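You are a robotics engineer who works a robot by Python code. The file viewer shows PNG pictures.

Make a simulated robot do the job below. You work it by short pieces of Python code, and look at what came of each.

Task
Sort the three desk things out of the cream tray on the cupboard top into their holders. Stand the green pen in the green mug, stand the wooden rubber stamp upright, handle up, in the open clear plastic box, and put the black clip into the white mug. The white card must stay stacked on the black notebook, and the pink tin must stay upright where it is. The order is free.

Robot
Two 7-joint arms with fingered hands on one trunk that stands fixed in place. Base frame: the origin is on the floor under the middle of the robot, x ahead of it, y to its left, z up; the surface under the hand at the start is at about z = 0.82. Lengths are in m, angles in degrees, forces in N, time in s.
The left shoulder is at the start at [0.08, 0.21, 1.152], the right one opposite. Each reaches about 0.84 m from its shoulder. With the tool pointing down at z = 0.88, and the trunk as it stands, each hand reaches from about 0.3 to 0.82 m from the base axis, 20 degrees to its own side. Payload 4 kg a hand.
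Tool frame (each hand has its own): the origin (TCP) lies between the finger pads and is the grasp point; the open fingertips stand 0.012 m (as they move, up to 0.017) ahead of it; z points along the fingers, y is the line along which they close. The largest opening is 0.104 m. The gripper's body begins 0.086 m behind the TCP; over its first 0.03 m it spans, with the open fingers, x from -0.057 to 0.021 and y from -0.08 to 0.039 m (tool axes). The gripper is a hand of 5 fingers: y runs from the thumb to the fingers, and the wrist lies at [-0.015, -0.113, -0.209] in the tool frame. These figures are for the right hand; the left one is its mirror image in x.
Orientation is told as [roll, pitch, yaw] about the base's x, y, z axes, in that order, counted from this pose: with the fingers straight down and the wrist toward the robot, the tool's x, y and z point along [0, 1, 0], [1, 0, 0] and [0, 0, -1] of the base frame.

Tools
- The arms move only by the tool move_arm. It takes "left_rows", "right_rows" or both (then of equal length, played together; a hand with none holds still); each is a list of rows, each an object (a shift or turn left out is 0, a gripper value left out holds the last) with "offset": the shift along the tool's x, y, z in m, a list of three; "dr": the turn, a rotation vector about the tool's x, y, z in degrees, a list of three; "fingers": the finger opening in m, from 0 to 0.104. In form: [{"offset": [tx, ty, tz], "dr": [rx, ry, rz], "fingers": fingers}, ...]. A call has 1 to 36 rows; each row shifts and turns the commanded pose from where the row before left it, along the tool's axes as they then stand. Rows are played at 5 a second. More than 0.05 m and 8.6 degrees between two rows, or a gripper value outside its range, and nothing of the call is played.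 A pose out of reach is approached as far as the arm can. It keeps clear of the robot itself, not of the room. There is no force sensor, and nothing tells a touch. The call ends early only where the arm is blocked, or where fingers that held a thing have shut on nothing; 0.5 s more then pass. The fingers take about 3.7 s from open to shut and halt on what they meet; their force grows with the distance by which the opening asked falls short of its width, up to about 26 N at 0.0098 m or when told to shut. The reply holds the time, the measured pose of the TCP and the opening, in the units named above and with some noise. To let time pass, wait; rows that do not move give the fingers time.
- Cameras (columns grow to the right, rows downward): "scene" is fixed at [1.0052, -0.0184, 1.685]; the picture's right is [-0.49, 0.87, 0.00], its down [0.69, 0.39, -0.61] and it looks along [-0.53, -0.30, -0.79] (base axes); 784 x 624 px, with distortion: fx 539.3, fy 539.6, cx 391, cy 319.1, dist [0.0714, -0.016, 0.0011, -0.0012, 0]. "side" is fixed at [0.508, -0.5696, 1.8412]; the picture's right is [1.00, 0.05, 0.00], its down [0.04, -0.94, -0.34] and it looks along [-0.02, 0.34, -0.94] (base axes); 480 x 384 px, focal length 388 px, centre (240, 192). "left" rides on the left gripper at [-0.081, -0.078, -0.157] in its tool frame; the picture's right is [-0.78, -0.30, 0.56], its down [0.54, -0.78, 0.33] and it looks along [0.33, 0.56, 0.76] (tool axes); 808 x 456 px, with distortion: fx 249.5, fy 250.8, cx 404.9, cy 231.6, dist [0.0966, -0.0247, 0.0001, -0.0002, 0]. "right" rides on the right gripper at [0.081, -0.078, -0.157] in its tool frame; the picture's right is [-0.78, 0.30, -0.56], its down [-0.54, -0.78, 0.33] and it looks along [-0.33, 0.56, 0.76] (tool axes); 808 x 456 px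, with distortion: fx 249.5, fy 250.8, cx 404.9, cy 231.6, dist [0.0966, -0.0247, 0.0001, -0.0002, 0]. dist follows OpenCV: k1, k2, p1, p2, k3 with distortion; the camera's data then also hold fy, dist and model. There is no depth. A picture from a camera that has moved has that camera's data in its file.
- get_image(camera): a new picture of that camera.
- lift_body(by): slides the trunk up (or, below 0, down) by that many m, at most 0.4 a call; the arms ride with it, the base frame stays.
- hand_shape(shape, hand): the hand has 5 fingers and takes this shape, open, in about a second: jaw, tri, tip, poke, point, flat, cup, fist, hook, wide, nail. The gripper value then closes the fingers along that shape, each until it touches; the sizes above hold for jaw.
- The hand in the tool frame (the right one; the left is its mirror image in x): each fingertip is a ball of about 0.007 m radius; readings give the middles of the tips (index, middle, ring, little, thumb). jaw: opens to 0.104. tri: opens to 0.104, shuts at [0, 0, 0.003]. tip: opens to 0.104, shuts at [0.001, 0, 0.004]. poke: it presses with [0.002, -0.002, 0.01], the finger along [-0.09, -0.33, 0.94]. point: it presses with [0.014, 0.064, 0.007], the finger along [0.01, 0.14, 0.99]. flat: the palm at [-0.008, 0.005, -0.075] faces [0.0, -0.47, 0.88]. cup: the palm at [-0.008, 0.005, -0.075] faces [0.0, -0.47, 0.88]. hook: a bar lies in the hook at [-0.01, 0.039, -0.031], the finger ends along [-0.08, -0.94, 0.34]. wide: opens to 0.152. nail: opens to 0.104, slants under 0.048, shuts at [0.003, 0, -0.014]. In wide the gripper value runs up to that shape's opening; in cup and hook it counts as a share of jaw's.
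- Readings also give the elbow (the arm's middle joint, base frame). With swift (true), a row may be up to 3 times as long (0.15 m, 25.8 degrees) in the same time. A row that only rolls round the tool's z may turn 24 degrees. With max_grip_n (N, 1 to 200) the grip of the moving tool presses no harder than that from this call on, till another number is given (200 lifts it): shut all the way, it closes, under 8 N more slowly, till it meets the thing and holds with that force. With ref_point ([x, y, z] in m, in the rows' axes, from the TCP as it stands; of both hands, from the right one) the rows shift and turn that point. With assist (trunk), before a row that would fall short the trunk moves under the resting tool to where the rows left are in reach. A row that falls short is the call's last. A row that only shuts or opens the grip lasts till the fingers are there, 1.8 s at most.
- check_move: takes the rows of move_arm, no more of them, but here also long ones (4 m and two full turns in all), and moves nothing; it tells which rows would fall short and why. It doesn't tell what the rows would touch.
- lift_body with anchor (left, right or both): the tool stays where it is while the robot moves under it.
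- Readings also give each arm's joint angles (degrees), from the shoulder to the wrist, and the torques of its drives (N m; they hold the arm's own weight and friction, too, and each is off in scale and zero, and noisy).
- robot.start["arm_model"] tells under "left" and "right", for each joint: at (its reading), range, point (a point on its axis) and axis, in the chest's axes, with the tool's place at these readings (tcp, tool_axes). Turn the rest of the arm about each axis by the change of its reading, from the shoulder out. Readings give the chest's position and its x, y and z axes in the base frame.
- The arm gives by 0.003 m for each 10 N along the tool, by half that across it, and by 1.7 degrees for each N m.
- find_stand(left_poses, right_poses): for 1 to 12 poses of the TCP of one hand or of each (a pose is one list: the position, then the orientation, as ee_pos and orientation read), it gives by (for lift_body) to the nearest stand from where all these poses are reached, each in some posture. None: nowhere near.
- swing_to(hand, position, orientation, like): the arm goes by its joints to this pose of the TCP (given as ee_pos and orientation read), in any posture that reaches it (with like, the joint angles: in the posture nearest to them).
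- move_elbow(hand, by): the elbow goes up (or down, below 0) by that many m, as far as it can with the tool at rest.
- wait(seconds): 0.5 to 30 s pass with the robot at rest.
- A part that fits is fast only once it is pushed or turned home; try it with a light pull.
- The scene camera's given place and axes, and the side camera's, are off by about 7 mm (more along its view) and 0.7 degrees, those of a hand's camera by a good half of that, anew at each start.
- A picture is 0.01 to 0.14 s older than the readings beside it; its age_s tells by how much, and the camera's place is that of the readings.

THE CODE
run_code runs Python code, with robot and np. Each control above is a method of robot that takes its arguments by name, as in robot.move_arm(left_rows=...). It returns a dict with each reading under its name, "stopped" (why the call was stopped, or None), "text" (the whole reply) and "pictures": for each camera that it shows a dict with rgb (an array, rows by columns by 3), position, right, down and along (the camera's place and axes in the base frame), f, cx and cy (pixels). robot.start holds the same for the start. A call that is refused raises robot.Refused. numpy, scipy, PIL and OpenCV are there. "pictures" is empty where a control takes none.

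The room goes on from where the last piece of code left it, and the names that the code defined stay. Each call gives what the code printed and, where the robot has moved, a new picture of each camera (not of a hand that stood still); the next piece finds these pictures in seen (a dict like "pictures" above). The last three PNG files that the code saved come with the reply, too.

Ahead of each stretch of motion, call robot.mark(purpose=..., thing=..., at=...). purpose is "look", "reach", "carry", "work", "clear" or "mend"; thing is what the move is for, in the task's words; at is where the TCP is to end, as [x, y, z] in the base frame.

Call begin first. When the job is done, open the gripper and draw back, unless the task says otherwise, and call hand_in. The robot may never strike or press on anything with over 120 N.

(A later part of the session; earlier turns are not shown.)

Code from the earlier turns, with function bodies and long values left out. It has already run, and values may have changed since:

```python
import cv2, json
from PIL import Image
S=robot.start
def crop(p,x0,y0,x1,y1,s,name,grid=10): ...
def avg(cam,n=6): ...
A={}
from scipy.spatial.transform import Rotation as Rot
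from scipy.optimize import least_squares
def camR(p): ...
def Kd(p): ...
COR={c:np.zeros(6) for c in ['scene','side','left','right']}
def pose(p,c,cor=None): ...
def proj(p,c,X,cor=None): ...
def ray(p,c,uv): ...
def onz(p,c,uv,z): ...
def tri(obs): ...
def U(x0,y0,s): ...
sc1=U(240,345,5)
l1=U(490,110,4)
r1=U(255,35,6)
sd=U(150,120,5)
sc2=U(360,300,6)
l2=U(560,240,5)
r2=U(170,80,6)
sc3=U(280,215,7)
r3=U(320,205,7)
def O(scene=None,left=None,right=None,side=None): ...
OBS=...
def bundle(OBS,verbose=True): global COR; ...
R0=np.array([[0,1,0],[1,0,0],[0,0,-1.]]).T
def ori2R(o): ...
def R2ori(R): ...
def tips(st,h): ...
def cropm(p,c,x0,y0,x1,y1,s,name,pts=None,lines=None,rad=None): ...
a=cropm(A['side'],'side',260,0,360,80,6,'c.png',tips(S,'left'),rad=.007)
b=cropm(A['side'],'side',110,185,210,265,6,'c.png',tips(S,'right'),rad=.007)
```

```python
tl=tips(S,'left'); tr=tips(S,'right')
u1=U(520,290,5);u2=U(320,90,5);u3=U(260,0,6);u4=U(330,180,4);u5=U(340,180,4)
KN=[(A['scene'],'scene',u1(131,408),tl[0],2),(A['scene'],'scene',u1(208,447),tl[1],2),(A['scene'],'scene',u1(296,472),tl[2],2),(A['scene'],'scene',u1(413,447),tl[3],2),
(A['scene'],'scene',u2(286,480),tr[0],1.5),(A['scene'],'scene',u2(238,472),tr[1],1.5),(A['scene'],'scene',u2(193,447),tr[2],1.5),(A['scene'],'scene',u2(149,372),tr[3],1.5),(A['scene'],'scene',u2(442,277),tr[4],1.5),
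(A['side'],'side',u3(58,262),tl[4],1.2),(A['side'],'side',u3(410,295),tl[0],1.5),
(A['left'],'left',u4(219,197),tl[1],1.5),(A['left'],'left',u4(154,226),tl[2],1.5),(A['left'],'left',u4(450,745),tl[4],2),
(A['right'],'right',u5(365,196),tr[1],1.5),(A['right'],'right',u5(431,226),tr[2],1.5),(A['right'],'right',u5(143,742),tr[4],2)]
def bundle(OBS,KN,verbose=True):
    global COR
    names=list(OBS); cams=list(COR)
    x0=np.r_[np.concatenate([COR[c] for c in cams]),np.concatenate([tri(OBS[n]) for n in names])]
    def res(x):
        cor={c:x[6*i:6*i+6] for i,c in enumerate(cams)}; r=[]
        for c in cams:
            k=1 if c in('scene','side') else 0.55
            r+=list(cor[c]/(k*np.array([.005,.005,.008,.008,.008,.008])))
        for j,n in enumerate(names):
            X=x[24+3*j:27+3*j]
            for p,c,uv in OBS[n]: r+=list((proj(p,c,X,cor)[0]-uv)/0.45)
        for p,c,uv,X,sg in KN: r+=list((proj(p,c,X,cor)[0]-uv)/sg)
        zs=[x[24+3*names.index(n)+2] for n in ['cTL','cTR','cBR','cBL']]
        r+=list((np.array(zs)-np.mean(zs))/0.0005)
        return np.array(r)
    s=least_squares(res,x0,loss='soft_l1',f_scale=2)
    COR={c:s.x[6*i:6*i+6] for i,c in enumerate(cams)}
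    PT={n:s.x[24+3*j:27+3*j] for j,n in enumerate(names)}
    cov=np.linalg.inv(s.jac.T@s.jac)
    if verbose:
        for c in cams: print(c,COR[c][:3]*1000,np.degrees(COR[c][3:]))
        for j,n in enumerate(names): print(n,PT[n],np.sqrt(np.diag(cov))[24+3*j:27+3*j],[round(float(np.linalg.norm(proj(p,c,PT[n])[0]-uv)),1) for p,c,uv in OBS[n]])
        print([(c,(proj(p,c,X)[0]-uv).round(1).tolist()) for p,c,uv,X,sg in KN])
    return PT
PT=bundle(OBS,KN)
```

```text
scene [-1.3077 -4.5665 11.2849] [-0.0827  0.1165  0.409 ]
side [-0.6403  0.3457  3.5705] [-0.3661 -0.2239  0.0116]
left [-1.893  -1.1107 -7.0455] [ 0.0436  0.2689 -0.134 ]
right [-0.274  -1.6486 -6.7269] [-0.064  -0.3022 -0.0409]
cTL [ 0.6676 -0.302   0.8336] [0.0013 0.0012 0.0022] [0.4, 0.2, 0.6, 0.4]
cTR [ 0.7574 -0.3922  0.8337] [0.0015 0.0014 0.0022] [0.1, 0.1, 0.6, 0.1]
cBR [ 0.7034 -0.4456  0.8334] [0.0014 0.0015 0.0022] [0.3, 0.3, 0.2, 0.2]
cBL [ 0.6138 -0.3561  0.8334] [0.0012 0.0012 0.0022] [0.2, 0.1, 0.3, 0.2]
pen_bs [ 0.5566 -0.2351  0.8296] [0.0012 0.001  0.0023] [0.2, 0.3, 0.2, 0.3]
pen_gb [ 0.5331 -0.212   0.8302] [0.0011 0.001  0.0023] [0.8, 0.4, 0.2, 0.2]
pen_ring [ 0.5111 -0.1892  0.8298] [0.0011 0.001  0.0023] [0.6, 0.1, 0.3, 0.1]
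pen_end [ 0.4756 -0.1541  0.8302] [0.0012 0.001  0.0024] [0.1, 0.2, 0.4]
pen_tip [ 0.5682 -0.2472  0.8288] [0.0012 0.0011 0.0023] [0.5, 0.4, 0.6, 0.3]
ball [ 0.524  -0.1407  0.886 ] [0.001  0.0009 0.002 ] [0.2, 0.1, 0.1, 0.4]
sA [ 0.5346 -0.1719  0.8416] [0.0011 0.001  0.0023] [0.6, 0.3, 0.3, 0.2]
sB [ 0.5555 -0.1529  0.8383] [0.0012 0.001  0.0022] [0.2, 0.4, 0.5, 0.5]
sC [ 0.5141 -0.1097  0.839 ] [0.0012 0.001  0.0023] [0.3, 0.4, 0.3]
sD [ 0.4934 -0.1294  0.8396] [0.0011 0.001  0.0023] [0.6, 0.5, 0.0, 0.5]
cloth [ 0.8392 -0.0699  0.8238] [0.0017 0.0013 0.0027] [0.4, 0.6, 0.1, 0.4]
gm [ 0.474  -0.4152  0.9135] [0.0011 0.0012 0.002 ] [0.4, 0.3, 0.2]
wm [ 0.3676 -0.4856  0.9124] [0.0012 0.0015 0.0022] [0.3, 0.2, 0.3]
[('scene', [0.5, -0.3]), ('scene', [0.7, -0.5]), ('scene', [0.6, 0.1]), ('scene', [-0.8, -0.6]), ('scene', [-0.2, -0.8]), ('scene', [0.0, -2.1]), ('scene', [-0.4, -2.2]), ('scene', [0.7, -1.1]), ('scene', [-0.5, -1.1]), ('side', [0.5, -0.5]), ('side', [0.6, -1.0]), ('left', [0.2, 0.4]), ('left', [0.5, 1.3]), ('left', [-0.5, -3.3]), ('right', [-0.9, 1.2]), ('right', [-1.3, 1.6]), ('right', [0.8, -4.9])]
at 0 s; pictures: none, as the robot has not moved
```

```python
KN2=[(p,c,uv,X+np.array([0,0,-0.004]),sg*1.5) for p,c,uv,X,sg in KN]
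PT=bundle(OBS,KN2)
def ortho(p,c,z,x0,x1,y0,y1,res=0.0005):
    xs=np.arange(x0,x1,res); ys=np.arange(y1,y0,-res)
    X,Y=np.meshgrid(xs,ys); uv=proj(p,c,np.c_[X.ravel(),Y.ravel(),np.full(X.size,z)]).astype(np.float32)
    im=cv2.remap(p['rgb'],uv[:,0].reshape(X.shape),uv[:,1].reshape(X.shape),cv2.INTER_CUBIC)
    for x in np.arange(np.ceil(x0/0.05)*0.05,x1,0.05):
        i=int((x-x0)/res); cv2.line(im,(i,0),(i,10),(255,255,0),1); cv2.putText(im,'%.2f'%x,(i-15,22),0,0.4,(255,255,0),1)
        for y in np.arange(np.ceil(y0/0.05)*0.05,y1,0.05):
            j=int((y1-y)/res); cv2.drawMarker(im,(i,j),(255,255,0),0,6,1); cv2.putText(im,'%.2f'%y,(0,j+4),0,0.4,(255,255,0),1)
    return im
def rrect_sd(P,cx,cy,th,a,b,r):
    d=P[:,:2]-[cx,cy]; q=np.abs(np.c_[d@[np.cos(th),np.sin(th)],d@[-np.sin(th),np.cos(th)]])-[a-r,b-r]
    return np.linalg.norm(np.maximum(q,0),axis=1)+np.minimum(q.max(1),0)-r
def fit_rr(obs,x0):
    f=lambda x:rrect_sd(np.array([onz(A[c],c,uv,x[6]) for c,uv in obs]),*x[:6])
    s=least_squares(f,x0); return s.x,np.std(s.fun)
box=[('scene',sc1(*q)) for q in [(492,900),(520,845),(680,722),(830,612),(880,597),(935,622),(1000,710),(1035,780),(1005,842),(878,942),(742,1047),(650,1103),(590,1072),(530,985)]]+\
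[('left',l1(*q)) for q in [(47,300),(52,400),(62,505),(100,537),(200,530),(255,508),(268,460),(248,340),(228,240),(195,226),(120,244),(65,265)]]+\
[('right',r1(*q)) for q in [(78,125),(110,95),(250,95),(400,95),(460,130),(545,260),(525,292),(400,315),(260,330),(190,295),(95,170)]]+\
[('side',sd(*q)) for q in [(828,243),(850,185),(890,138),(1000,178),(1110,227),(1135,270),(1110,330),(1060,368),(950,326),(850,280)]]
BOX,e=fit_rr(box,[0.74,-0.17,-0.4,0.075,0.045,0.02,0.87]); print('box',BOX,np.degrees(BOX[2]),e)
tray=[('scene',sc2(*q)) for q in [(540,112),(600,160),(700,370),(800,590),(828,680),(790,740),(600,795),(400,848),(330,843),(280,800)]]+\
[('left',l2(*q)) for q in [(180,45),(100,85),(50,260),(10,430),(50,505),(400,665),(800,843),(1100,965)]]+\
[('right',r2(*q)) for q in [(97,170),(130,125),(200,115),(450,155),(670,195),(180,490),(270,820),(320,900),(420,928),(650,900)]]+\
[('side',sd(*q)) for q in [(565,118),(640,180),(735,272),(745,305),(600,440),(490,537),(455,553),(420,537),(340,458),(272,380),(285,338),(400,238),(520,135)]]
TRAY,e=fit_rr(tray,[0.52,-0.2,0.78,0.11,0.08,0.025,0.86]); print('tray',TRAY,np.degrees(TRAY[2]),e)
def fit_c(obs,x0):
    f=lambda x:np.linalg.norm(np.array([onz(A[c],c,uv,x[2]) for c,uv in obs])[:,:2]-x[:2],axis=1)-x[3]
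    s=least_squares(f,x0); return s.x,np.std(s.fun)
gm=[('scene',sc3(*q)) for q in [(310,565),(350,490),(455,456),(555,487),(594,550),(550,635),(445,670),(350,640)]]+[('right',r3(*q)) for q in [(228,220),(262,140),(340,113),(445,170),(496,280),(460,367),(385,394),(275,347)]]+[('side',sd(*q)) for q in [(328,700),(406,622),(485,700),(406,777)]]
GM,e=fit_c(gm,[.476,-.416,.905,.037]);print('gm',GM,e)
wm=[('scene',sc3(*q)) for q in [(308,230),(350,158),(448,130),(540,157),(576,215),(535,288),(437,318),(345,292)]]+[('right',r3(*q)) for q in [(291,780),(330,662),(440,607),(535,660),(579,780),(330,915)]]+[('side',sd(*q)) for q in [(89,840),(170,756),(251,840),(170,924)]]
WM,e=fit_c(wm,[.37,-.488,.905,.04]);print('wm',WM,e)
print('knob1',tri(O(sc1(445,882),l1(228,205),r1(592,285),sd(1093,392))),'knob2',tri(O(sc1(480,1050),l1(123,205),r1(550,180),sd(1157,333))))
ims=[ortho(A[c],c,0.835,0.38,0.64,-0.34,-0.08,0.0005) for c in A]
Image.fromarray(np.vstack([np.hstack(ims[:2]),np.hstack(ims[2:])])).save('a.png')
Image.fromarray(ortho(A['side'],'side',0.90,0.1,1.0,-0.8,0.05,0.001)).save('b.png')
```

```text
scene [-1.4938 -2.3151 13.8565] [-0.124   0.1156  0.3943]
side [-1.0202  1.7263  6.6257] [-0.3764 -0.1914 -0.0341]
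left [ 0.1498 -0.1183 -4.6465] [ 0.0377  0.2033 -0.1226]
right [-2.1053 -0.5916 -4.2614] [-0.0976 -0.3071 -0.0789]
cTL [ 0.6681 -0.302   0.8291] [0.0015 0.0013 0.0026] [0.3, 0.2, 0.6, 0.4]
cTR [ 0.7581 -0.3923  0.8293] [0.0018 0.0016 0.0026] [0.1, 0.1, 0.6, 0.1]
cBR [ 0.704  -0.4458  0.829 ] [0.0017 0.0017 0.0026] [0.3, 0.2, 0.1, 0.2]
cBL [ 0.6143 -0.3562  0.8289] [0.0014 0.0014 0.0026] [0.3, 0.1, 0.3, 0.2]
pen_bs [ 0.5569 -0.2351  0.825 ] [0.0013 0.0012 0.0027] [0.2, 0.3, 0.2, 0.3]
pen_gb [ 0.5333 -0.212   0.8256] [0.0013 0.0012 0.0027] [0.7, 0.4, 0.1, 0.2]
pen_ring [ 0.5113 -0.1891  0.8252] [0.0013 0.0012 0.0026] [0.5, 0.1, 0.3, 0.1]
pen_end [ 0.4758 -0.1539  0.8256] [0.0013 0.0012 0.0028] [0.1, 0.2, 0.4]
pen_tip [ 0.5686 -0.2472  0.8242] [0.0014 0.0012 0.0027] [0.5, 0.4, 0.6, 0.3]
ball [ 0.5242 -0.1405  0.8816] [0.0012 0.0011 0.0023] [0.2, 0.1, 0.0, 0.4]
sA [ 0.5349 -0.1717  0.837 ] [0.0013 0.0012 0.0026] [0.6, 0.3, 0.4, 0.2]
sB [ 0.5558 -0.1527  0.8337] [0.0013 0.0012 0.0026] [0.2, 0.5, 0.5, 0.5]
sC [ 0.5143 -0.1095  0.8345] [0.0013 0.0012 0.0026] [0.3, 0.4, 0.2]
sD [ 0.4936 -0.1292  0.835 ] [0.0013 0.0012 0.0026] [0.6, 0.5, 0.0, 0.5]
cloth [ 0.8398 -0.0696  0.8194] [0.0021 0.0015 0.0031] [0.4, 0.5, 0.0, 0.4]
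gm [ 0.4743 -0.4154  0.9091] [0.0013 0.0014 0.0023] [0.3, 0.2, 0.2]
wm [ 0.3677 -0.4861  0.9078] [0.0014 0.0017 0.0026] [0.2, 0.1, 0.3]
[('scene', [0.5, -0.5]), ('scene', [0.7, -0.7]), ('scene', [0.5, -0.1]), ('scene', [-0.9, -0.8]), ('scene', [-0.0, -1.0]), ('scene', [0.2, -2.3]), ('scene', [-0.2, -2.4]), ('scene', [0.8, -1.3]), ('scene', [-0.3, -1.3]), ('side', [0.6, -0.5]), ('side', [0.6, -0.9]), ('left', [0.8, 0.8]), ('left', [1.1, 1.7]), ('left', [-0.1, -3.3]), ('right', [-1.4, 1.3]), ('right', [-1.8, 1.8]), ('right', [0.2, -5.1])]
box [ 0.7663 -0.1522 -0.4264  0.0783  0.0431  0.0247  0.872 ] -24.428555820031164 0.0019160672431099298
tray [ 0.5167 -0.2039  0.7754  0.1151  0.08    0.0266  0.8549] 44.427763463769644 0.0013709353285528939
gm [ 0.4744 -0.4157  0.9105  0.0372] 0.0006926416179652738
wm [ 0.3686 -0.4855  0.9101  0.0379] 0.00034671383216956363
knob1 [ 0.8232 -0.2274  0.8739] knob2 [ 0.8571 -0.1938  0.8739]
at 0 s; pictures: a.png, b.png
```

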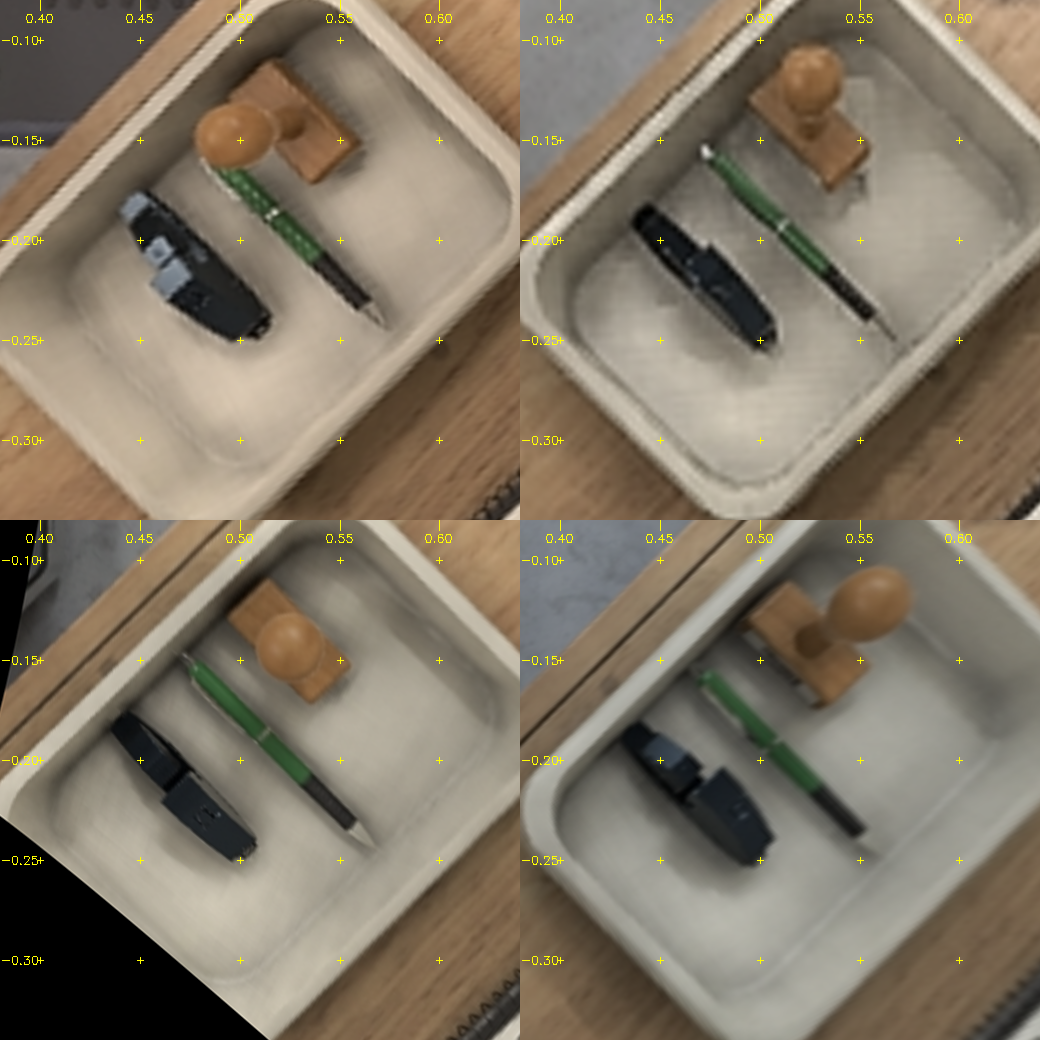

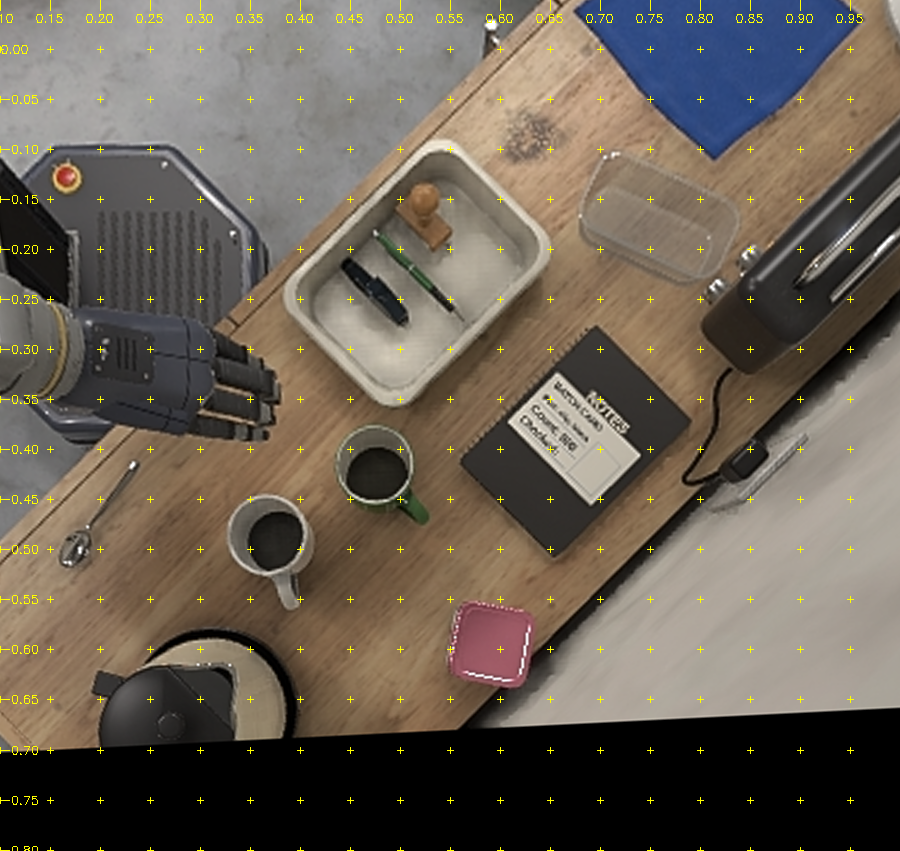

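```python
from scipy.interpolate import CubicSpline, PchipInterpolator
from scipy.spatial.transform import RotationSpline, Slerp
AM=S['arm_model']['right']
def fk(q,st=S,full=False):
    R=np.eye(3); t=np.zeros(3); pts=[]
    for i in range(7):
        p=np.array(AM['point'][i]); a=np.array(AM['axis'][i]); a=a/np.linalg.norm(a)
        pts.append(R@p+t)
        Ri=Rot.from_rotvec(a*np.radians(q[i]-AM['at'][i])).as_matrix()
        t=R@(p-Ri@p)+t; R=R@Ri
    C=np.array(st['chest axes']).T; c=np.array(st['chest position'])
    P=C@(R@np.array(AM['tcp'])+t)+c; RR=C@R@np.array(AM['tool_axes']).T
    return (P,RR,np.array(pts)@C.T+c) if full else (P,RR)
LIM=np.array(AM['range'])
def ik(P,R,q0,st=S):
    def f(q):
        p,r=fk(q,st); return np.r_[(p-P)*1000,Rot.from_matrix(r@R.T).as_rotvec()*300,(q-q0)*0.01]
    s=least_squares(f,np.clip(q0,LIM[:,0]+.1,LIM[:,1]-.1),bounds=(LIM[:,0],LIM[:,1])); return s.x,np.linalg.norm(s.fun[:6])
def RT(yaw,tilt=0):
    # tilt>0: index side (+x) rises ; tilt<0: index side sinks
    return ori2R([0,0,yaw])@Rot.from_rotvec([0,np.radians(tilt),0]).as_matrix()
print(RT(0,30))
def torows(P,R,poses):
    rows=[]
    for it in poses:
        p,r=it[0],it[1]
        row={'offset':(R.T@(np.array(p)-P)).tolist(),'dr':np.degrees(Rot.from_matrix(R.T@r).as_rotvec()).tolist()}
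        if len(it)>2 and it[2] is not None: row['fingers']=float(it[2])
        rows.append(row); P,R=np.array(p),r
    return rows
plan=[([.524,-.14,.96],RT(0)),([.524,-.14,.888],RT(0)),([.54,-.14,.97],RT(0)),([.75,-.146,.97],RT(20)),([.75,-.146,.888],RT(20)),([.73,-.146,.95],RT(20)),
([.51,-.19,.90],RT(45,-33)),([.51,-.19,.828],RT(45,-33)),([.51,-.21,.95],RT(45,-33)),([.474,-.416,1.02],RT(-30,50)),([.474,-.416,.94],RT(-30,50)),([.45,-.40,1.0],RT(-30,50)),
([.47,-.21,.92],RT(45,-30)),([.47,-.21,.835],RT(45,-30)),([.47,-.23,.96],RT(45,-30)),([.369,-.486,1.0],RT(-50,45)),([.369,-.486,.93],RT(-50,45))]
st=S
cur=lambda st:(np.array(st['right_ee_pos']),ori2R(st['right_orientation']))
r=robot.check_move(right_rows=torows(*cur(S),plan)); print(r)
q=np.array(S['right_joint angles'])
for P,R in plan:
    q,e=ik(np.array(P),R,q); pts=fk(q,S,True)[2]; print(P,q.round(0),round(e,1),'elbow',pts[3],'wrist',pts[5])
```

```text
[[ 0.     1.     0.   ]
 [ 0.866  0.     0.5  ]
 [ 0.5    0.    -0.866]]
{'stopped': None, 'text': 'every row is in reach\nright fingertips at the last pose, as now bent (base frame): [[0.41, -0.525, 0.933], [0.402, -0.533, 0.92], [0.391, -0.543, 0.911], [0.371, -0.557, 0.914], [0.331, -0.439, 0.929]]', 'every row is in reach': '', 'right fingertips at the last pose, as now bent (base frame)': [[0.41, -0.525, 0.933], [0.402, -0.533, 0.92], [0.391, -0.543, 0.911], [0.371, -0.557, 0.914], [0.331, -0.439, 0.929]], 'pictures': {}}
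[0.524, -0.14, 0.96] [ 37.  67. -66. 105.  40. -95.  49.] 0.0 elbow [ 0.2864 -0.3881  1.0254] wrist [ 0.4106 -0.155   1.1693]
[0.524, -0.14, 0.888] [ 41.  58. -75. 104.  32. -86.  49.] 0.0 elbow [ 0.257  -0.3893  0.9878] wrist [ 0.4106 -0.155   1.0973]
[0.54, -0.14, 0.97] [ 35.  69. -65. 101.  42. -94.  48.] 0.0 elbow [ 0.2954 -0.3851  1.0368] wrist [ 0.4266 -0.155   1.1793]
[0.75, -0.146, 0.97] [ 11.  84. -53.  30.  58. -65.  -7.] 0.0 elbow [ 0.3685 -0.2806  1.106 ] wrist [ 0.6485 -0.1989  1.1793]
[0.75, -0.146, 0.888] [ 11.  76. -54.  29.  57. -57.  -9.] 0.0 elbow [ 0.36   -0.2782  1.0664] wrist [ 0.6485 -0.1989  1.0973]
[0.73, -0.146, 0.95] [ 15.  79. -54.  41.  56. -66.  -3.] 0.0 elbow [ 0.3571 -0.3019  1.0806] wrist [ 0.6285 -0.1989  1.1593]
[0.51, -0.19, 0.9] [ 58.  62. -89. 115.  30. -69.   0.] 0.0 elbow [ 0.2017 -0.444   1.0078] wrist [ 0.3581 -0.1985  1.0837]
[0.51, -0.19, 0.828] [ 62.  54. -99. 110.  19. -59.   1.] 0.0 elbow [ 0.1749 -0.4343  0.9755] wrist [ 0.3581 -0.1985  1.0117]
[0.51, -0.21, 0.95] [ 60.  69. -81. 117.  42. -72.  -2.] 0.0 elbow [ 0.2045 -0.4602  1.0416] wrist [ 0.3581 -0.2185  1.1337]
[0.474, -0.416, 1.02] [ 89.  51. -49.  98.  79. -76.  34.] 0.0 elbow [ 0.0685 -0.4356  0.9533] wrist [ 0.2908 -0.5065  1.143 ]
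[0.474, -0.416, 0.94] [ 92.  40. -54.  95.  74. -71.  22.] 0.0 elbow [ 0.0558 -0.3926  0.9138] wrist [ 0.2908 -0.5065  1.063 ]
[0.45, -0.4, 1.0] [ 94.  45. -51. 104.  77. -77.  32.] 0.0 elbow [ 0.0494 -0.4117  0.9307] wrist [ 0.2668 -0.4905  1.123 ]
[0.47, -0.21, 0.92] [ 67.  63. -87. 123.  38. -72.  -2.] 0.0 elbow [ 0.1661 -0.4622  1.013 ] wrist [ 0.325  -0.2254  1.1087]
[0.47, -0.21, 0.835] [  74.   54. -103.  118.   24.  -59.   -3.] 0.0 elbow [ 0.1298 -0.4495  0.977 ] wrist [ 0.325  -0.2254  1.0237]
[0.47, -0.23, 0.96] [ 69.  71. -80. 124.  50. -72.  -4.] 0.0 elbow [ 0.1643 -0.4793  1.049 ] wrist [ 0.325  -0.2454  1.1487]
[0.369, -0.486, 1.0] [107.  41. -44. 111.  67. -85.  36.] 0.0 elbow [ 0.0125 -0.3817  0.9139] wrist [ 0.1746 -0.501   1.1374]
[0.369, -0.486, 0.93] [107.  26. -43. 109.  59. -83.  23.] 0.0 elbow [ 0.0319 -0.3189  0.8751] wrist [ 0.1746 -0.501   1.0674]
at 0 s; pictures: scene, side
```

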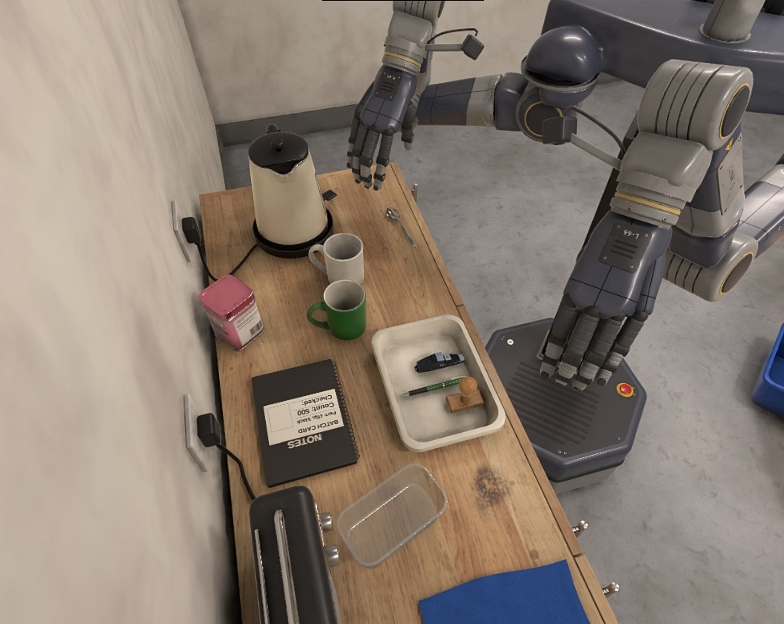

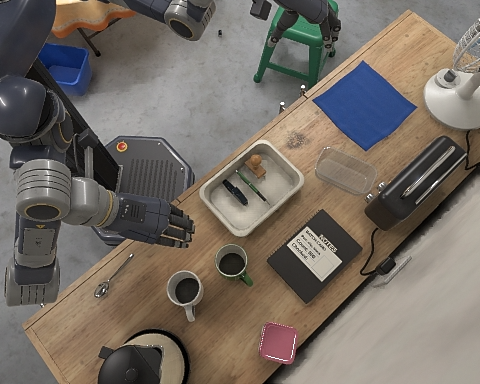

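```python
from scipy.interpolate import BSpline
CMD=[np.array(S['right_ee_pos']),ori2R(S['right_orientation'])]
def path(ctrl,step=0.04,rstep=7.0,nmin=2,start=None):
    # clamped B-spline through control poses, eased at both ends
    P,R=start or CMD
    ps=np.array([P]+[np.array(c[0],float) for c in ctrl]); rv=np.array([np.zeros(3)]+[Rot.from_matrix(R.T@c[1]).as_rotvec() for c in ctrl])
    n=len(ps); k=min(2,n-1); kn=np.r_[np.zeros(k),np.linspace(0,1,n-k+1),np.ones(k)]
    sp=BSpline(kn,np.c_[ps,rv],k); t=np.linspace(0,1,600); X=sp(t)
    d=np.maximum(np.linalg.norm(np.diff(X[:,:3],axis=0),axis=1)/step,np.degrees(np.linalg.norm(np.diff(X[:,3:],axis=0),axis=1))/rstep)+1e-9
    s=np.r_[0,np.cumsum(d)]; N=nmin
    while True:
        i=np.arange(N); v=np.minimum(1,np.minimum((i+1)*0.4,(N-i)*0.3))
        if v.sum()>=s[-1]: break
        N+=1
    X=sp(np.interp(np.cumsum(v)/v.sum()*s[-1],s,t))
    return [[x[:3],R@Rot.from_rotvec(x[3:]).as_matrix(),None] for x in X]
def show(r):
    for k in ['stopped','time','right_ee_pos','right_orientation','right_opening','right_fingertips','right_joint angles','right_joint torques','right_elbow','chest position']: print(k,r.get(k))
def play(poses,**kw):
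    global st,CMD
    st=robot.move_arm(right_rows=torows(CMD[0],CMD[1],poses),**kw)
    CMD=[np.array(poses[-1][0]),poses[-1][1]]
    show(st); P,R=cur(st); print('err',(P-CMD[0])*1000,np.degrees(Rot.from_matrix(CMD[1].T@R).as_rotvec()))
    if st['stopped']: print(st['text'])
    return st
robot.mark(purpose='reach',thing='wooden rubber stamp',at=[0.524,-0.138,0.888])
ps=path([([.50,-.17,1.02],RT(0)),([.524,-.138,.935],RT(0))])
ps[0][2]=0.058
play(ps)
print(st['text'])
B={c:avg(c,4)[0] for c in A}; stB=st
crop(B['right'],200,130,600,456,3,'a.png',20)
```

```text
stopped None
time 3.5
right_ee_pos [0.524, -0.1378, 0.9379]
right_orientation [0.0, 0.1, 0.1]
right_opening 0.0567
right_fingertips [[0.005, 0.0359, 0.0037], [-0.0109, 0.0365, 0.0026], [-0.027, 0.0372, 0.0003], [-0.0439, 0.0389, -0.0121], [-0.0004, -0.0369, 0.0025]]
right_joint angles [41.6, 76.9, -80.5, 105.4, 47.4, -83.7, 59.8]
right_joint torques [-0.65, 11.36, 5.39, 0.83, -0.72, 0.45, 0.02]
right_elbow [0.2845, -0.4187, 1.0811]
chest position [0.0044, -0.0004, 1.151]
err [0.  0.2 2.9] [ 0.1    -0.0001 -0.1   ]
time: 3.5
left_ee_pos: [0.597, -0.025, 1.2031]
left_orientation: [0.1, 0.2, 0.2]
left_opening: 0.1035
left_shape: jaw
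left_fingertips: [[-0.0059, 0.0586, 0.0032], [0.0109, 0.0596, 0.0034], [0.0281, 0.06, -0.0001], [0.0436, 0.0569, -0.019], [0.0001, -0.0591, 0.0018]]
left_joint angles: [-24.3, 95.2, -8.8, 50.2, -7.3, -111.6, 21.5]
left_joint torques: [0.02, 13.27, 0.56, 2.62, -0.31, 0.59, -0.04]
left_elbow: [0.3545, 0.0889, 1.1586]
right_ee_pos: [0.524, -0.1378, 0.9379]
right_orientation: [0.0, 0.1, 0.1]
right_opening: 0.0567
right_shape: jaw
right_fingertips: [[0.005, 0.0359, 0.0037], [-0.0109, 0.0365, 0.0026], [-0.027, 0.0372, 0.0003], [-0.0439, 0.0389, -0.0121], [-0.0004, -0.0369, 0.0025]]
right_joint angles: [41.6, 76.9, -80.5, 105.4, 47.4, -83.7, 59.8]
right_joint torques: [-0.65, 11.36, 5.39, 0.83, -0.72, 0.45, 0.02]
right_elbow: [0.2845, -0.4187, 1.0811]
right joints allow a turn about the tool's z of: [140.0, -200.0]
trunk travel left (down, up): [-0.527, 0.313]
chest position: [0.0044, -0.0004, 1.151]
chest axes: [[1.0, 0.0, -0.0031], [0.0, 1.0, 0.001], [0.0031, -0.001, 1.0]]
at 4 s; pictures: scene, right, side, a.png
```

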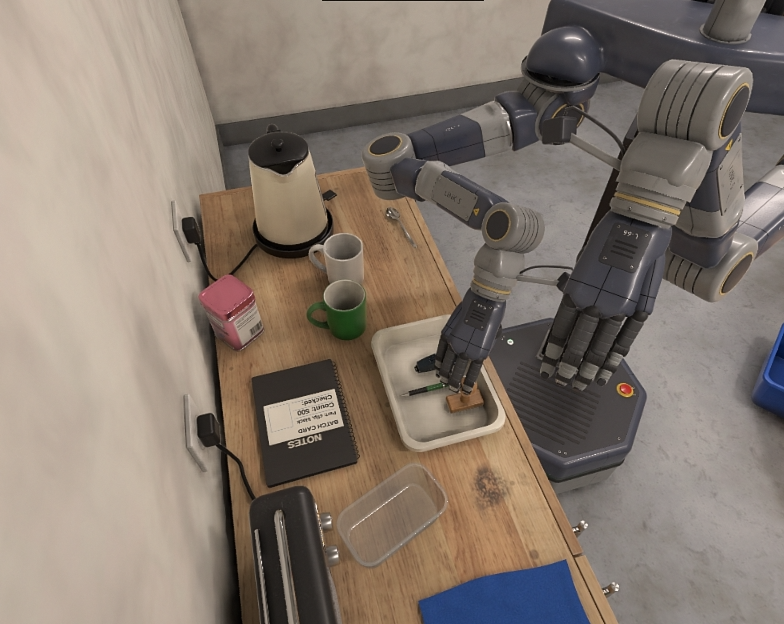

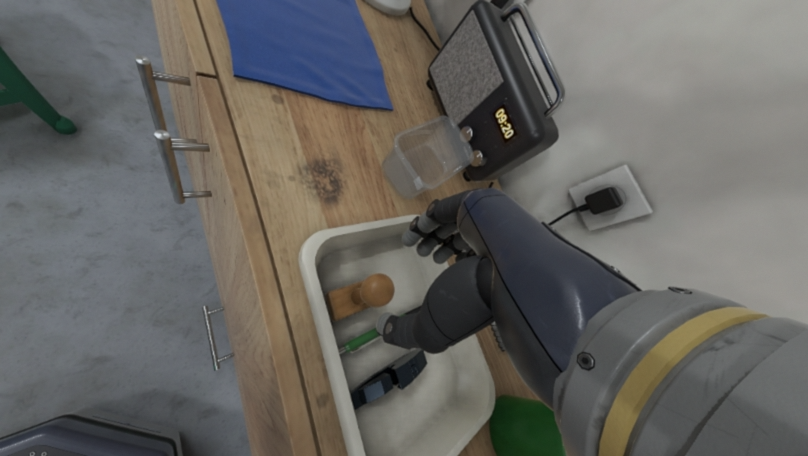

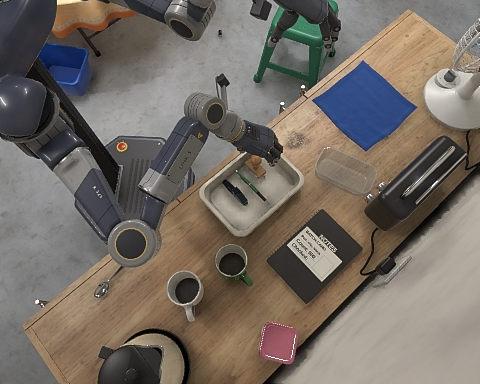

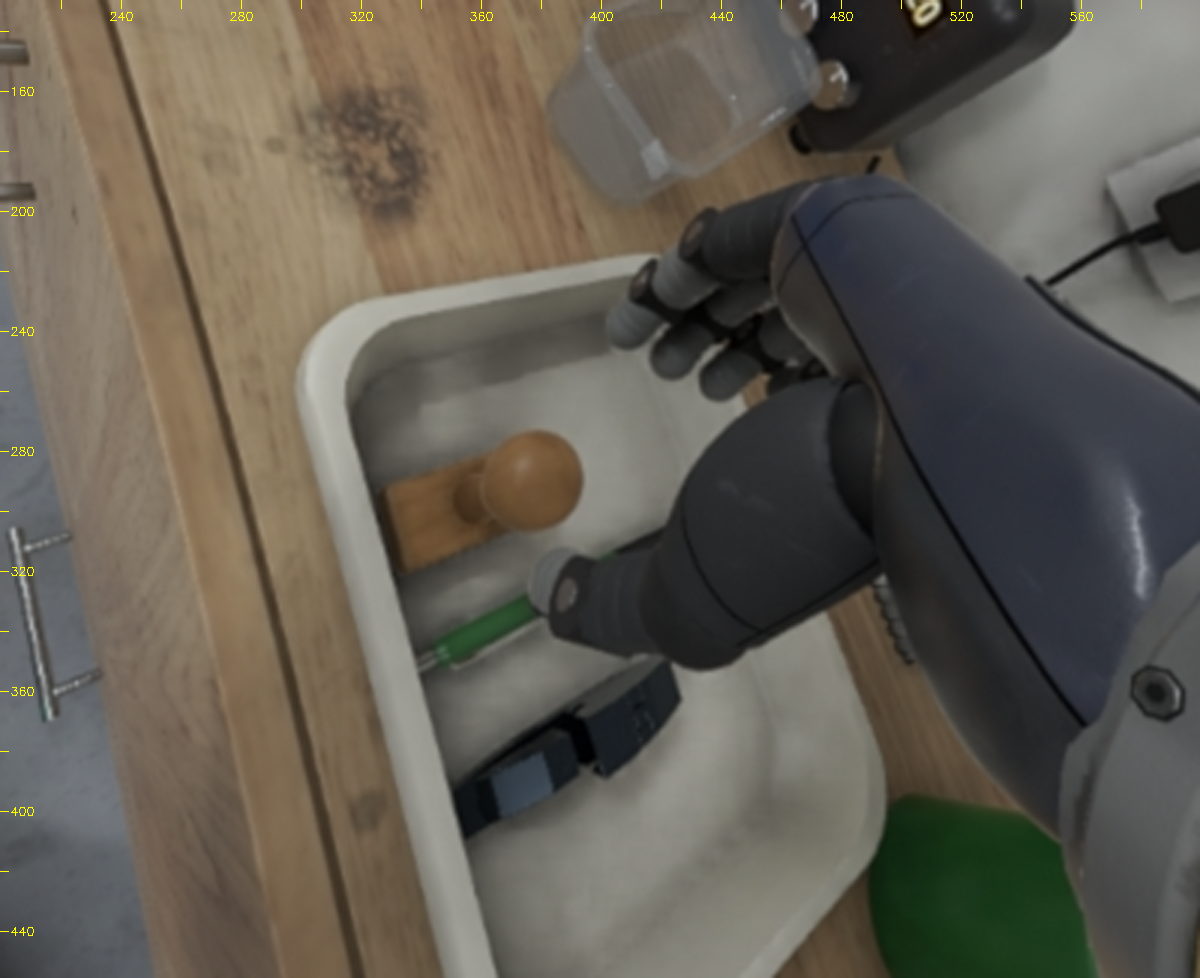

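```python
ub=U(200,130,3)
print(proj(B['right'],'right',PT['ball']),ub(532,480))
OBS['ball'].append((B['right'],'right',ub(532,480)))
OBS['pen_end'].append((B['right'],'right',ub(438,655)))
OBS['cloth'].append((B['right'],'right',(393,109.5)))
pts=np.vstack([tips(st,'right'),PT['ball'],PT['pen_end'],PT['cloth']])
a=cropm(B['scene'],'scene',410,330,500,420,6,'a.png',pts,rad=.007)
b=cropm(B['side'],'side',215,115,305,205,6,'a.png',pts,rad=.007)
Image.fromarray(np.hstack([a,b])).save('a.png')
cropm(B['left'],'left',580,260,808,456,5,'b.png',pts,rad=.007)
cropm(B['right'],'right',320,90,480,370,4,'c.png',pts,rad=.007);
```

```text
[[377.1432 290.1706]] (376.83333333333337, 289.5)
at 4 s; pictures: a.png, b.png, c.png
```

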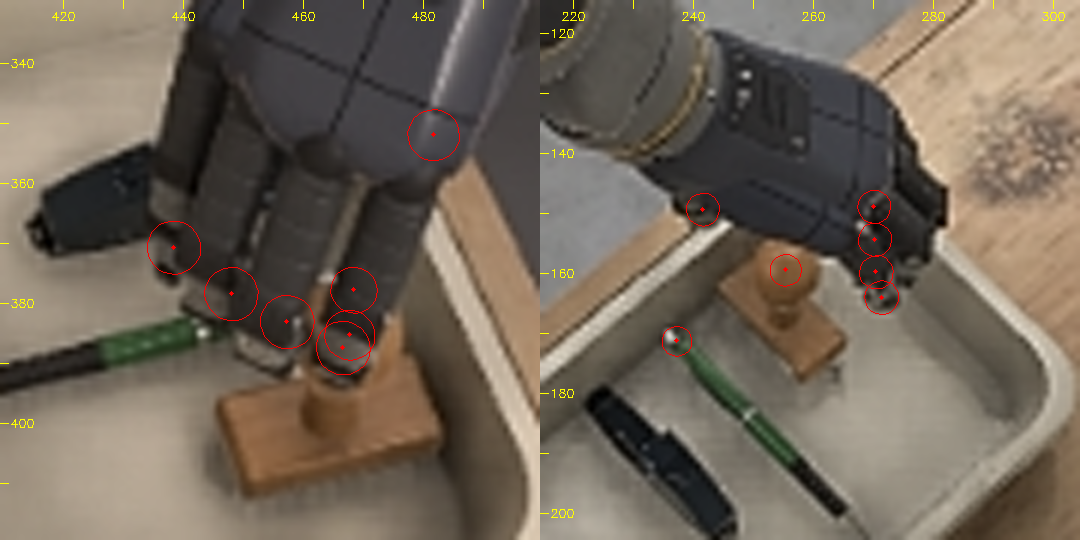

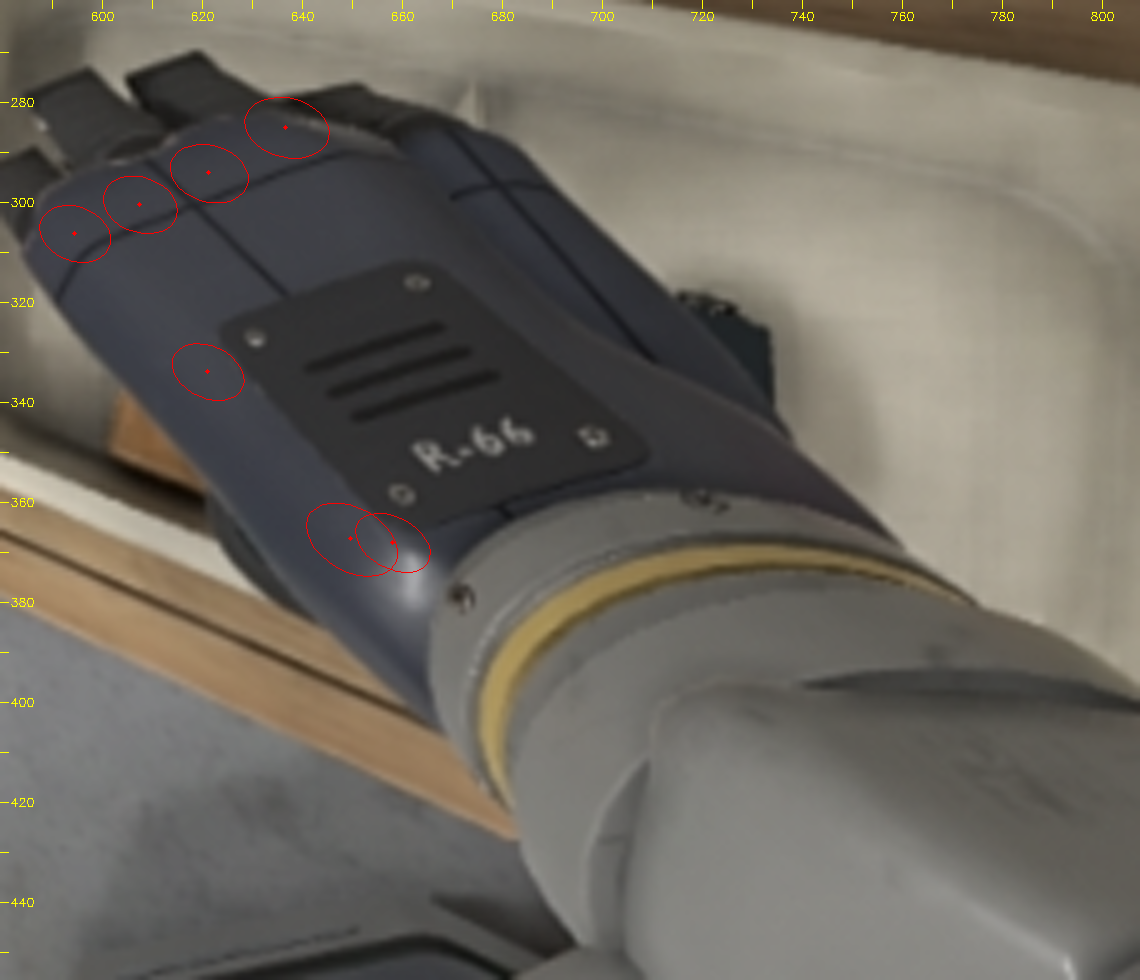

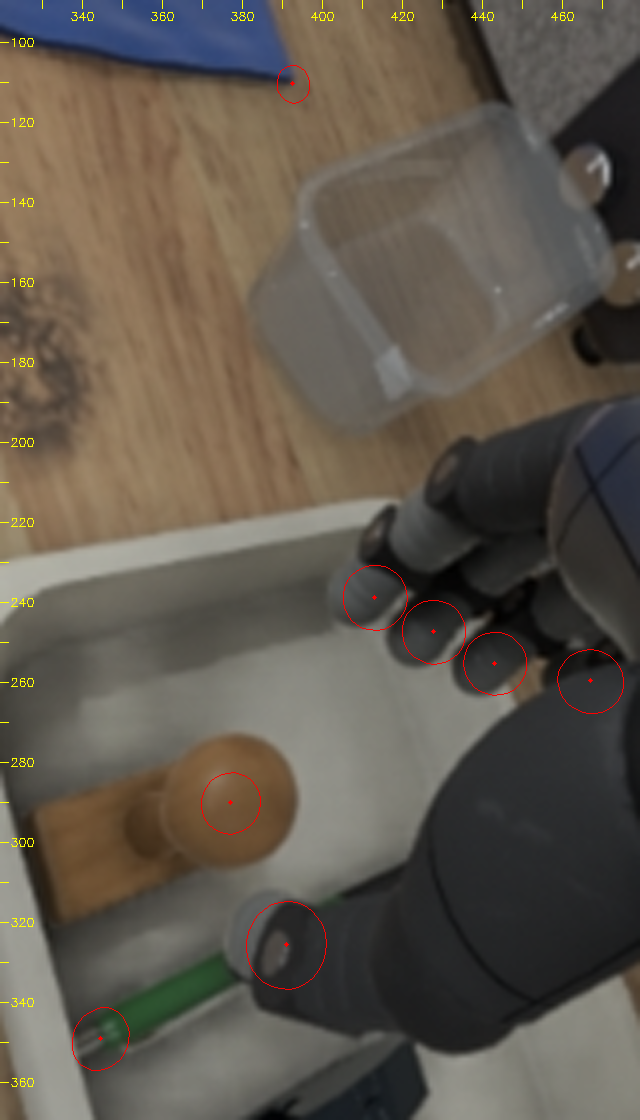

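```python
PT=bundle(OBS,[])
u6=U(320,90,4); tb=tips(stB,'right')
KN+=[(B['right'],'right',u6(360,597),tb[0],1),(B['right'],'right',u6(419,638),tb[1],1),(B['right'],'right',u6(483,667),tb[2],1),(B['right'],'right',u6(265,932),tb[4],1.5)]
KN2=[(p,c,uv,X+np.array([0,0,-0.006]),sg*2) for p,c,uv,X,sg in KN]
PT=bundle(OBS,KN2)
```

```text
scene [-2.5093  0.0817 12.6081] [-0.1575  0.084   0.4187]
side [-1.172   2.6444  6.5595] [-0.3529 -0.0086 -0.1102]
left [-0.2161 -1.6846 -3.8591] [ 0.1349  0.0645 -0.1482]
right [-2.0787 -1.5395 -2.6273] [ 0.0031 -0.237  -0.005 ]
cTL [ 0.6716 -0.302   0.8285] [0.0026 0.0024 0.003 ] [0.3, 0.1, 0.5, 0.4]
cTR [ 0.7617 -0.3924  0.8287] [0.0028 0.0025 0.003 ] [0.2, 0.1, 0.6, 0.1]
cBR [ 0.7075 -0.446   0.8283] [0.0028 0.0026 0.003 ] [0.1, 0.2, 0.2, 0.2]
cBL [ 0.6177 -0.3563  0.8282] [0.0026 0.0025 0.003 ] [0.3, 0.1, 0.3, 0.2]
pen_bs [ 0.5603 -0.235   0.824 ] [0.0026 0.0024 0.0031] [0.2, 0.3, 0.2, 0.3]
pen_gb [ 0.5367 -0.2118  0.8245] [0.0026 0.0024 0.0031] [0.7, 0.4, 0.1, 0.2]
pen_ring [ 0.5146 -0.1889  0.8241] [0.0025 0.0024 0.0031] [0.5, 0.1, 0.3, 0.1]
pen_end [ 0.4791 -0.1539  0.8253] [0.0025 0.0023 0.003 ] [0.4, 0.1, 0.5, 0.3]
pen_tip [ 0.572  -0.2471  0.8232] [0.0026 0.0024 0.0031] [0.5, 0.4, 0.6, 0.3]
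ball [ 0.5272 -0.1402  0.8802] [0.0024 0.0023 0.0029] [0.4, 0.0, 0.2, 0.4, 0.2]
sA [ 0.5382 -0.1716  0.836 ] [0.0025 0.0023 0.0031] [0.6, 0.3, 0.4, 0.2]
sB [ 0.5591 -0.1525  0.8327] [0.0025 0.0023 0.0031] [0.3, 0.5, 0.5, 0.5]
sC [ 0.5176 -0.1092  0.8335] [0.0025 0.0023 0.0031] [0.3, 0.4, 0.2]
sD [ 0.4968 -0.1289  0.8339] [0.0025 0.0023 0.0031] [0.5, 0.5, 0.1, 0.5]
cloth [ 0.8435 -0.0693  0.8199] [0.0027 0.0024 0.0031] [0.4, 0.5, 0.2, 0.4, 0.2]
gm [ 0.4774 -0.4157  0.9077] [0.0026 0.0024 0.003 ] [0.3, 0.2, 0.2]
wm [ 0.3705 -0.4864  0.9062] [0.0027 0.0025 0.0033] [0.1, 0.2, 0.3]
[]
scene [-1.7876 -1.5428 14.3749] [-0.1528  0.1063  0.4392]
side [-2.0132  2.6807  6.7311] [-0.3673 -0.111  -0.0342]
left [ 0.9814  0.1616 -4.165 ] [ 0.1146  0.1444 -0.1145]
right [-2.7057  0.6395 -3.2998] [-0.0472 -0.2854  0.0254]
cTL [ 0.6688 -0.3024  0.8276] [0.0013 0.0012 0.0017] [0.3, 0.1, 0.5, 0.4]
cTR [ 0.7588 -0.3929  0.8278] [0.0015 0.0014 0.0017] [0.1, 0.1, 0.6, 0.1]
cBR [ 0.7047 -0.4464  0.8274] [0.0014 0.0015 0.0017] [0.2, 0.2, 0.2, 0.2]
cBL [ 0.6149 -0.3566  0.8274] [0.0013 0.0012 0.0017] [0.3, 0.1, 0.3, 0.2]
pen_bs [ 0.5575 -0.2354  0.8234] [0.0011 0.0011 0.0018] [0.2, 0.3, 0.2, 0.3]
pen_gb [ 0.5339 -0.2122  0.8239] [0.0011 0.0011 0.0018] [0.7, 0.4, 0.1, 0.2]
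pen_ring [ 0.5119 -0.1892  0.8235] [0.0011 0.0011 0.0019] [0.5, 0.1, 0.3, 0.1]
pen_end [ 0.4765 -0.1542  0.8247] [0.001  0.001  0.0017] [0.3, 0.1, 0.5, 0.3]
pen_tip [ 0.5692 -0.2474  0.8225] [0.0012 0.0011 0.0019] [0.5, 0.4, 0.6, 0.3]
ball [ 0.5246 -0.1406  0.8796] [0.001  0.0009 0.0015] [0.3, 0.1, 0.2, 0.4, 0.2]
sA [ 0.5355 -0.1719  0.8354] [0.0011 0.001  0.0019] [0.6, 0.3, 0.4, 0.2]
sB [ 0.5565 -0.1528  0.8321] [0.0011 0.001  0.0019] [0.2, 0.5, 0.5, 0.5]
sC [ 0.5149 -0.1095  0.8329] [0.0011 0.001  0.0019] [0.3, 0.4, 0.2]
sD [ 0.4942 -0.1292  0.8334] [0.0011 0.001  0.0019] [0.5, 0.5, 0.0, 0.5]
cloth [ 0.8409 -0.0698  0.8189] [0.0015 0.0011 0.0018] [0.4, 0.6, 0.2, 0.4, 0.3]
gm [ 0.4746 -0.4159  0.9071] [0.0012 0.0012 0.0017] [0.3, 0.2, 0.2]
wm [ 0.3677 -0.4866  0.9057] [0.0013 0.0014 0.002 ] [0.2, 0.2, 0.3]
[('scene', [0.7, -0.5]), ('scene', [0.8, -0.8]), ('scene', [0.6, -0.2]), ('scene', [-0.8, -0.9]), ('scene', [0.2, -0.8]), ('scene', [0.4, -2.1]), ('scene', [-0.1, -2.2]), ('scene', [1.0, -1.1]), ('scene', [-0.2, -1.2]), ('side', [0.4, -0.2]), ('side', [0.3, -0.6]), ('left', [1.4, 1.5]), ('left', [1.8, 2.4]), ('left', [0.5, -3.1]), ('right', [-2.1, 0.9]), ('right', [-2.6, 1.3]), ('right', [-0.3, -6.1]), ('right', [0.4, 1.1]), ('right', [0.2, -0.8]), ('right', [-0.7, -0.4]), ('right', [1.8, 2.5])]
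at 4 s; pictures: none, as the robot has not moved
```

```python
CMD[0]=cur(st)[0]
robot.mark(purpose='reach',thing='wooden rubber stamp',at=[0.5248,-0.138,0.881])
ps=path([([.5248,-.138,.881],RT(0))],step=0.025)
ps[0][2]=0.05
ps.append([ps[-1][0],ps[-1][1],0.02])
play(ps,max_grip_n=12)
C={c:avg(c,3)[0] for c in ['right','scene']}
crop(C['right'],300,190,500,380,5,'a.png',10)
```

```text
stopped None
time 6.2
right_ee_pos [0.5233, -0.1356, 0.8803]
right_orientation [0.0, 0.1, 0.0]
right_opening 0.0228
right_fingertips [[0.0056, 0.0166, 0.0028], [-0.0114, 0.0179, 0.0038], [-0.0264, 0.0135, 0.0005], [-0.0428, 0.0138, -0.0118], [0.0013, -0.0178, 0.0022]]
right_joint angles [43.0, 70.4, -88.0, 103.9, 39.3, -77.6, 61.2]
right_joint torques [-0.46, 11.18, 5.26, 2.22, -0.79, 0.52, -0.07]
right_elbow [0.2717, -0.4159, 1.0499]
chest position [0.0044, -0.0004, 1.1511]
err [-1.5  2.4 -0.7] [ 0.1 -0.  -0. ]
at 6 s; pictures: scene, right, side, a.png
```

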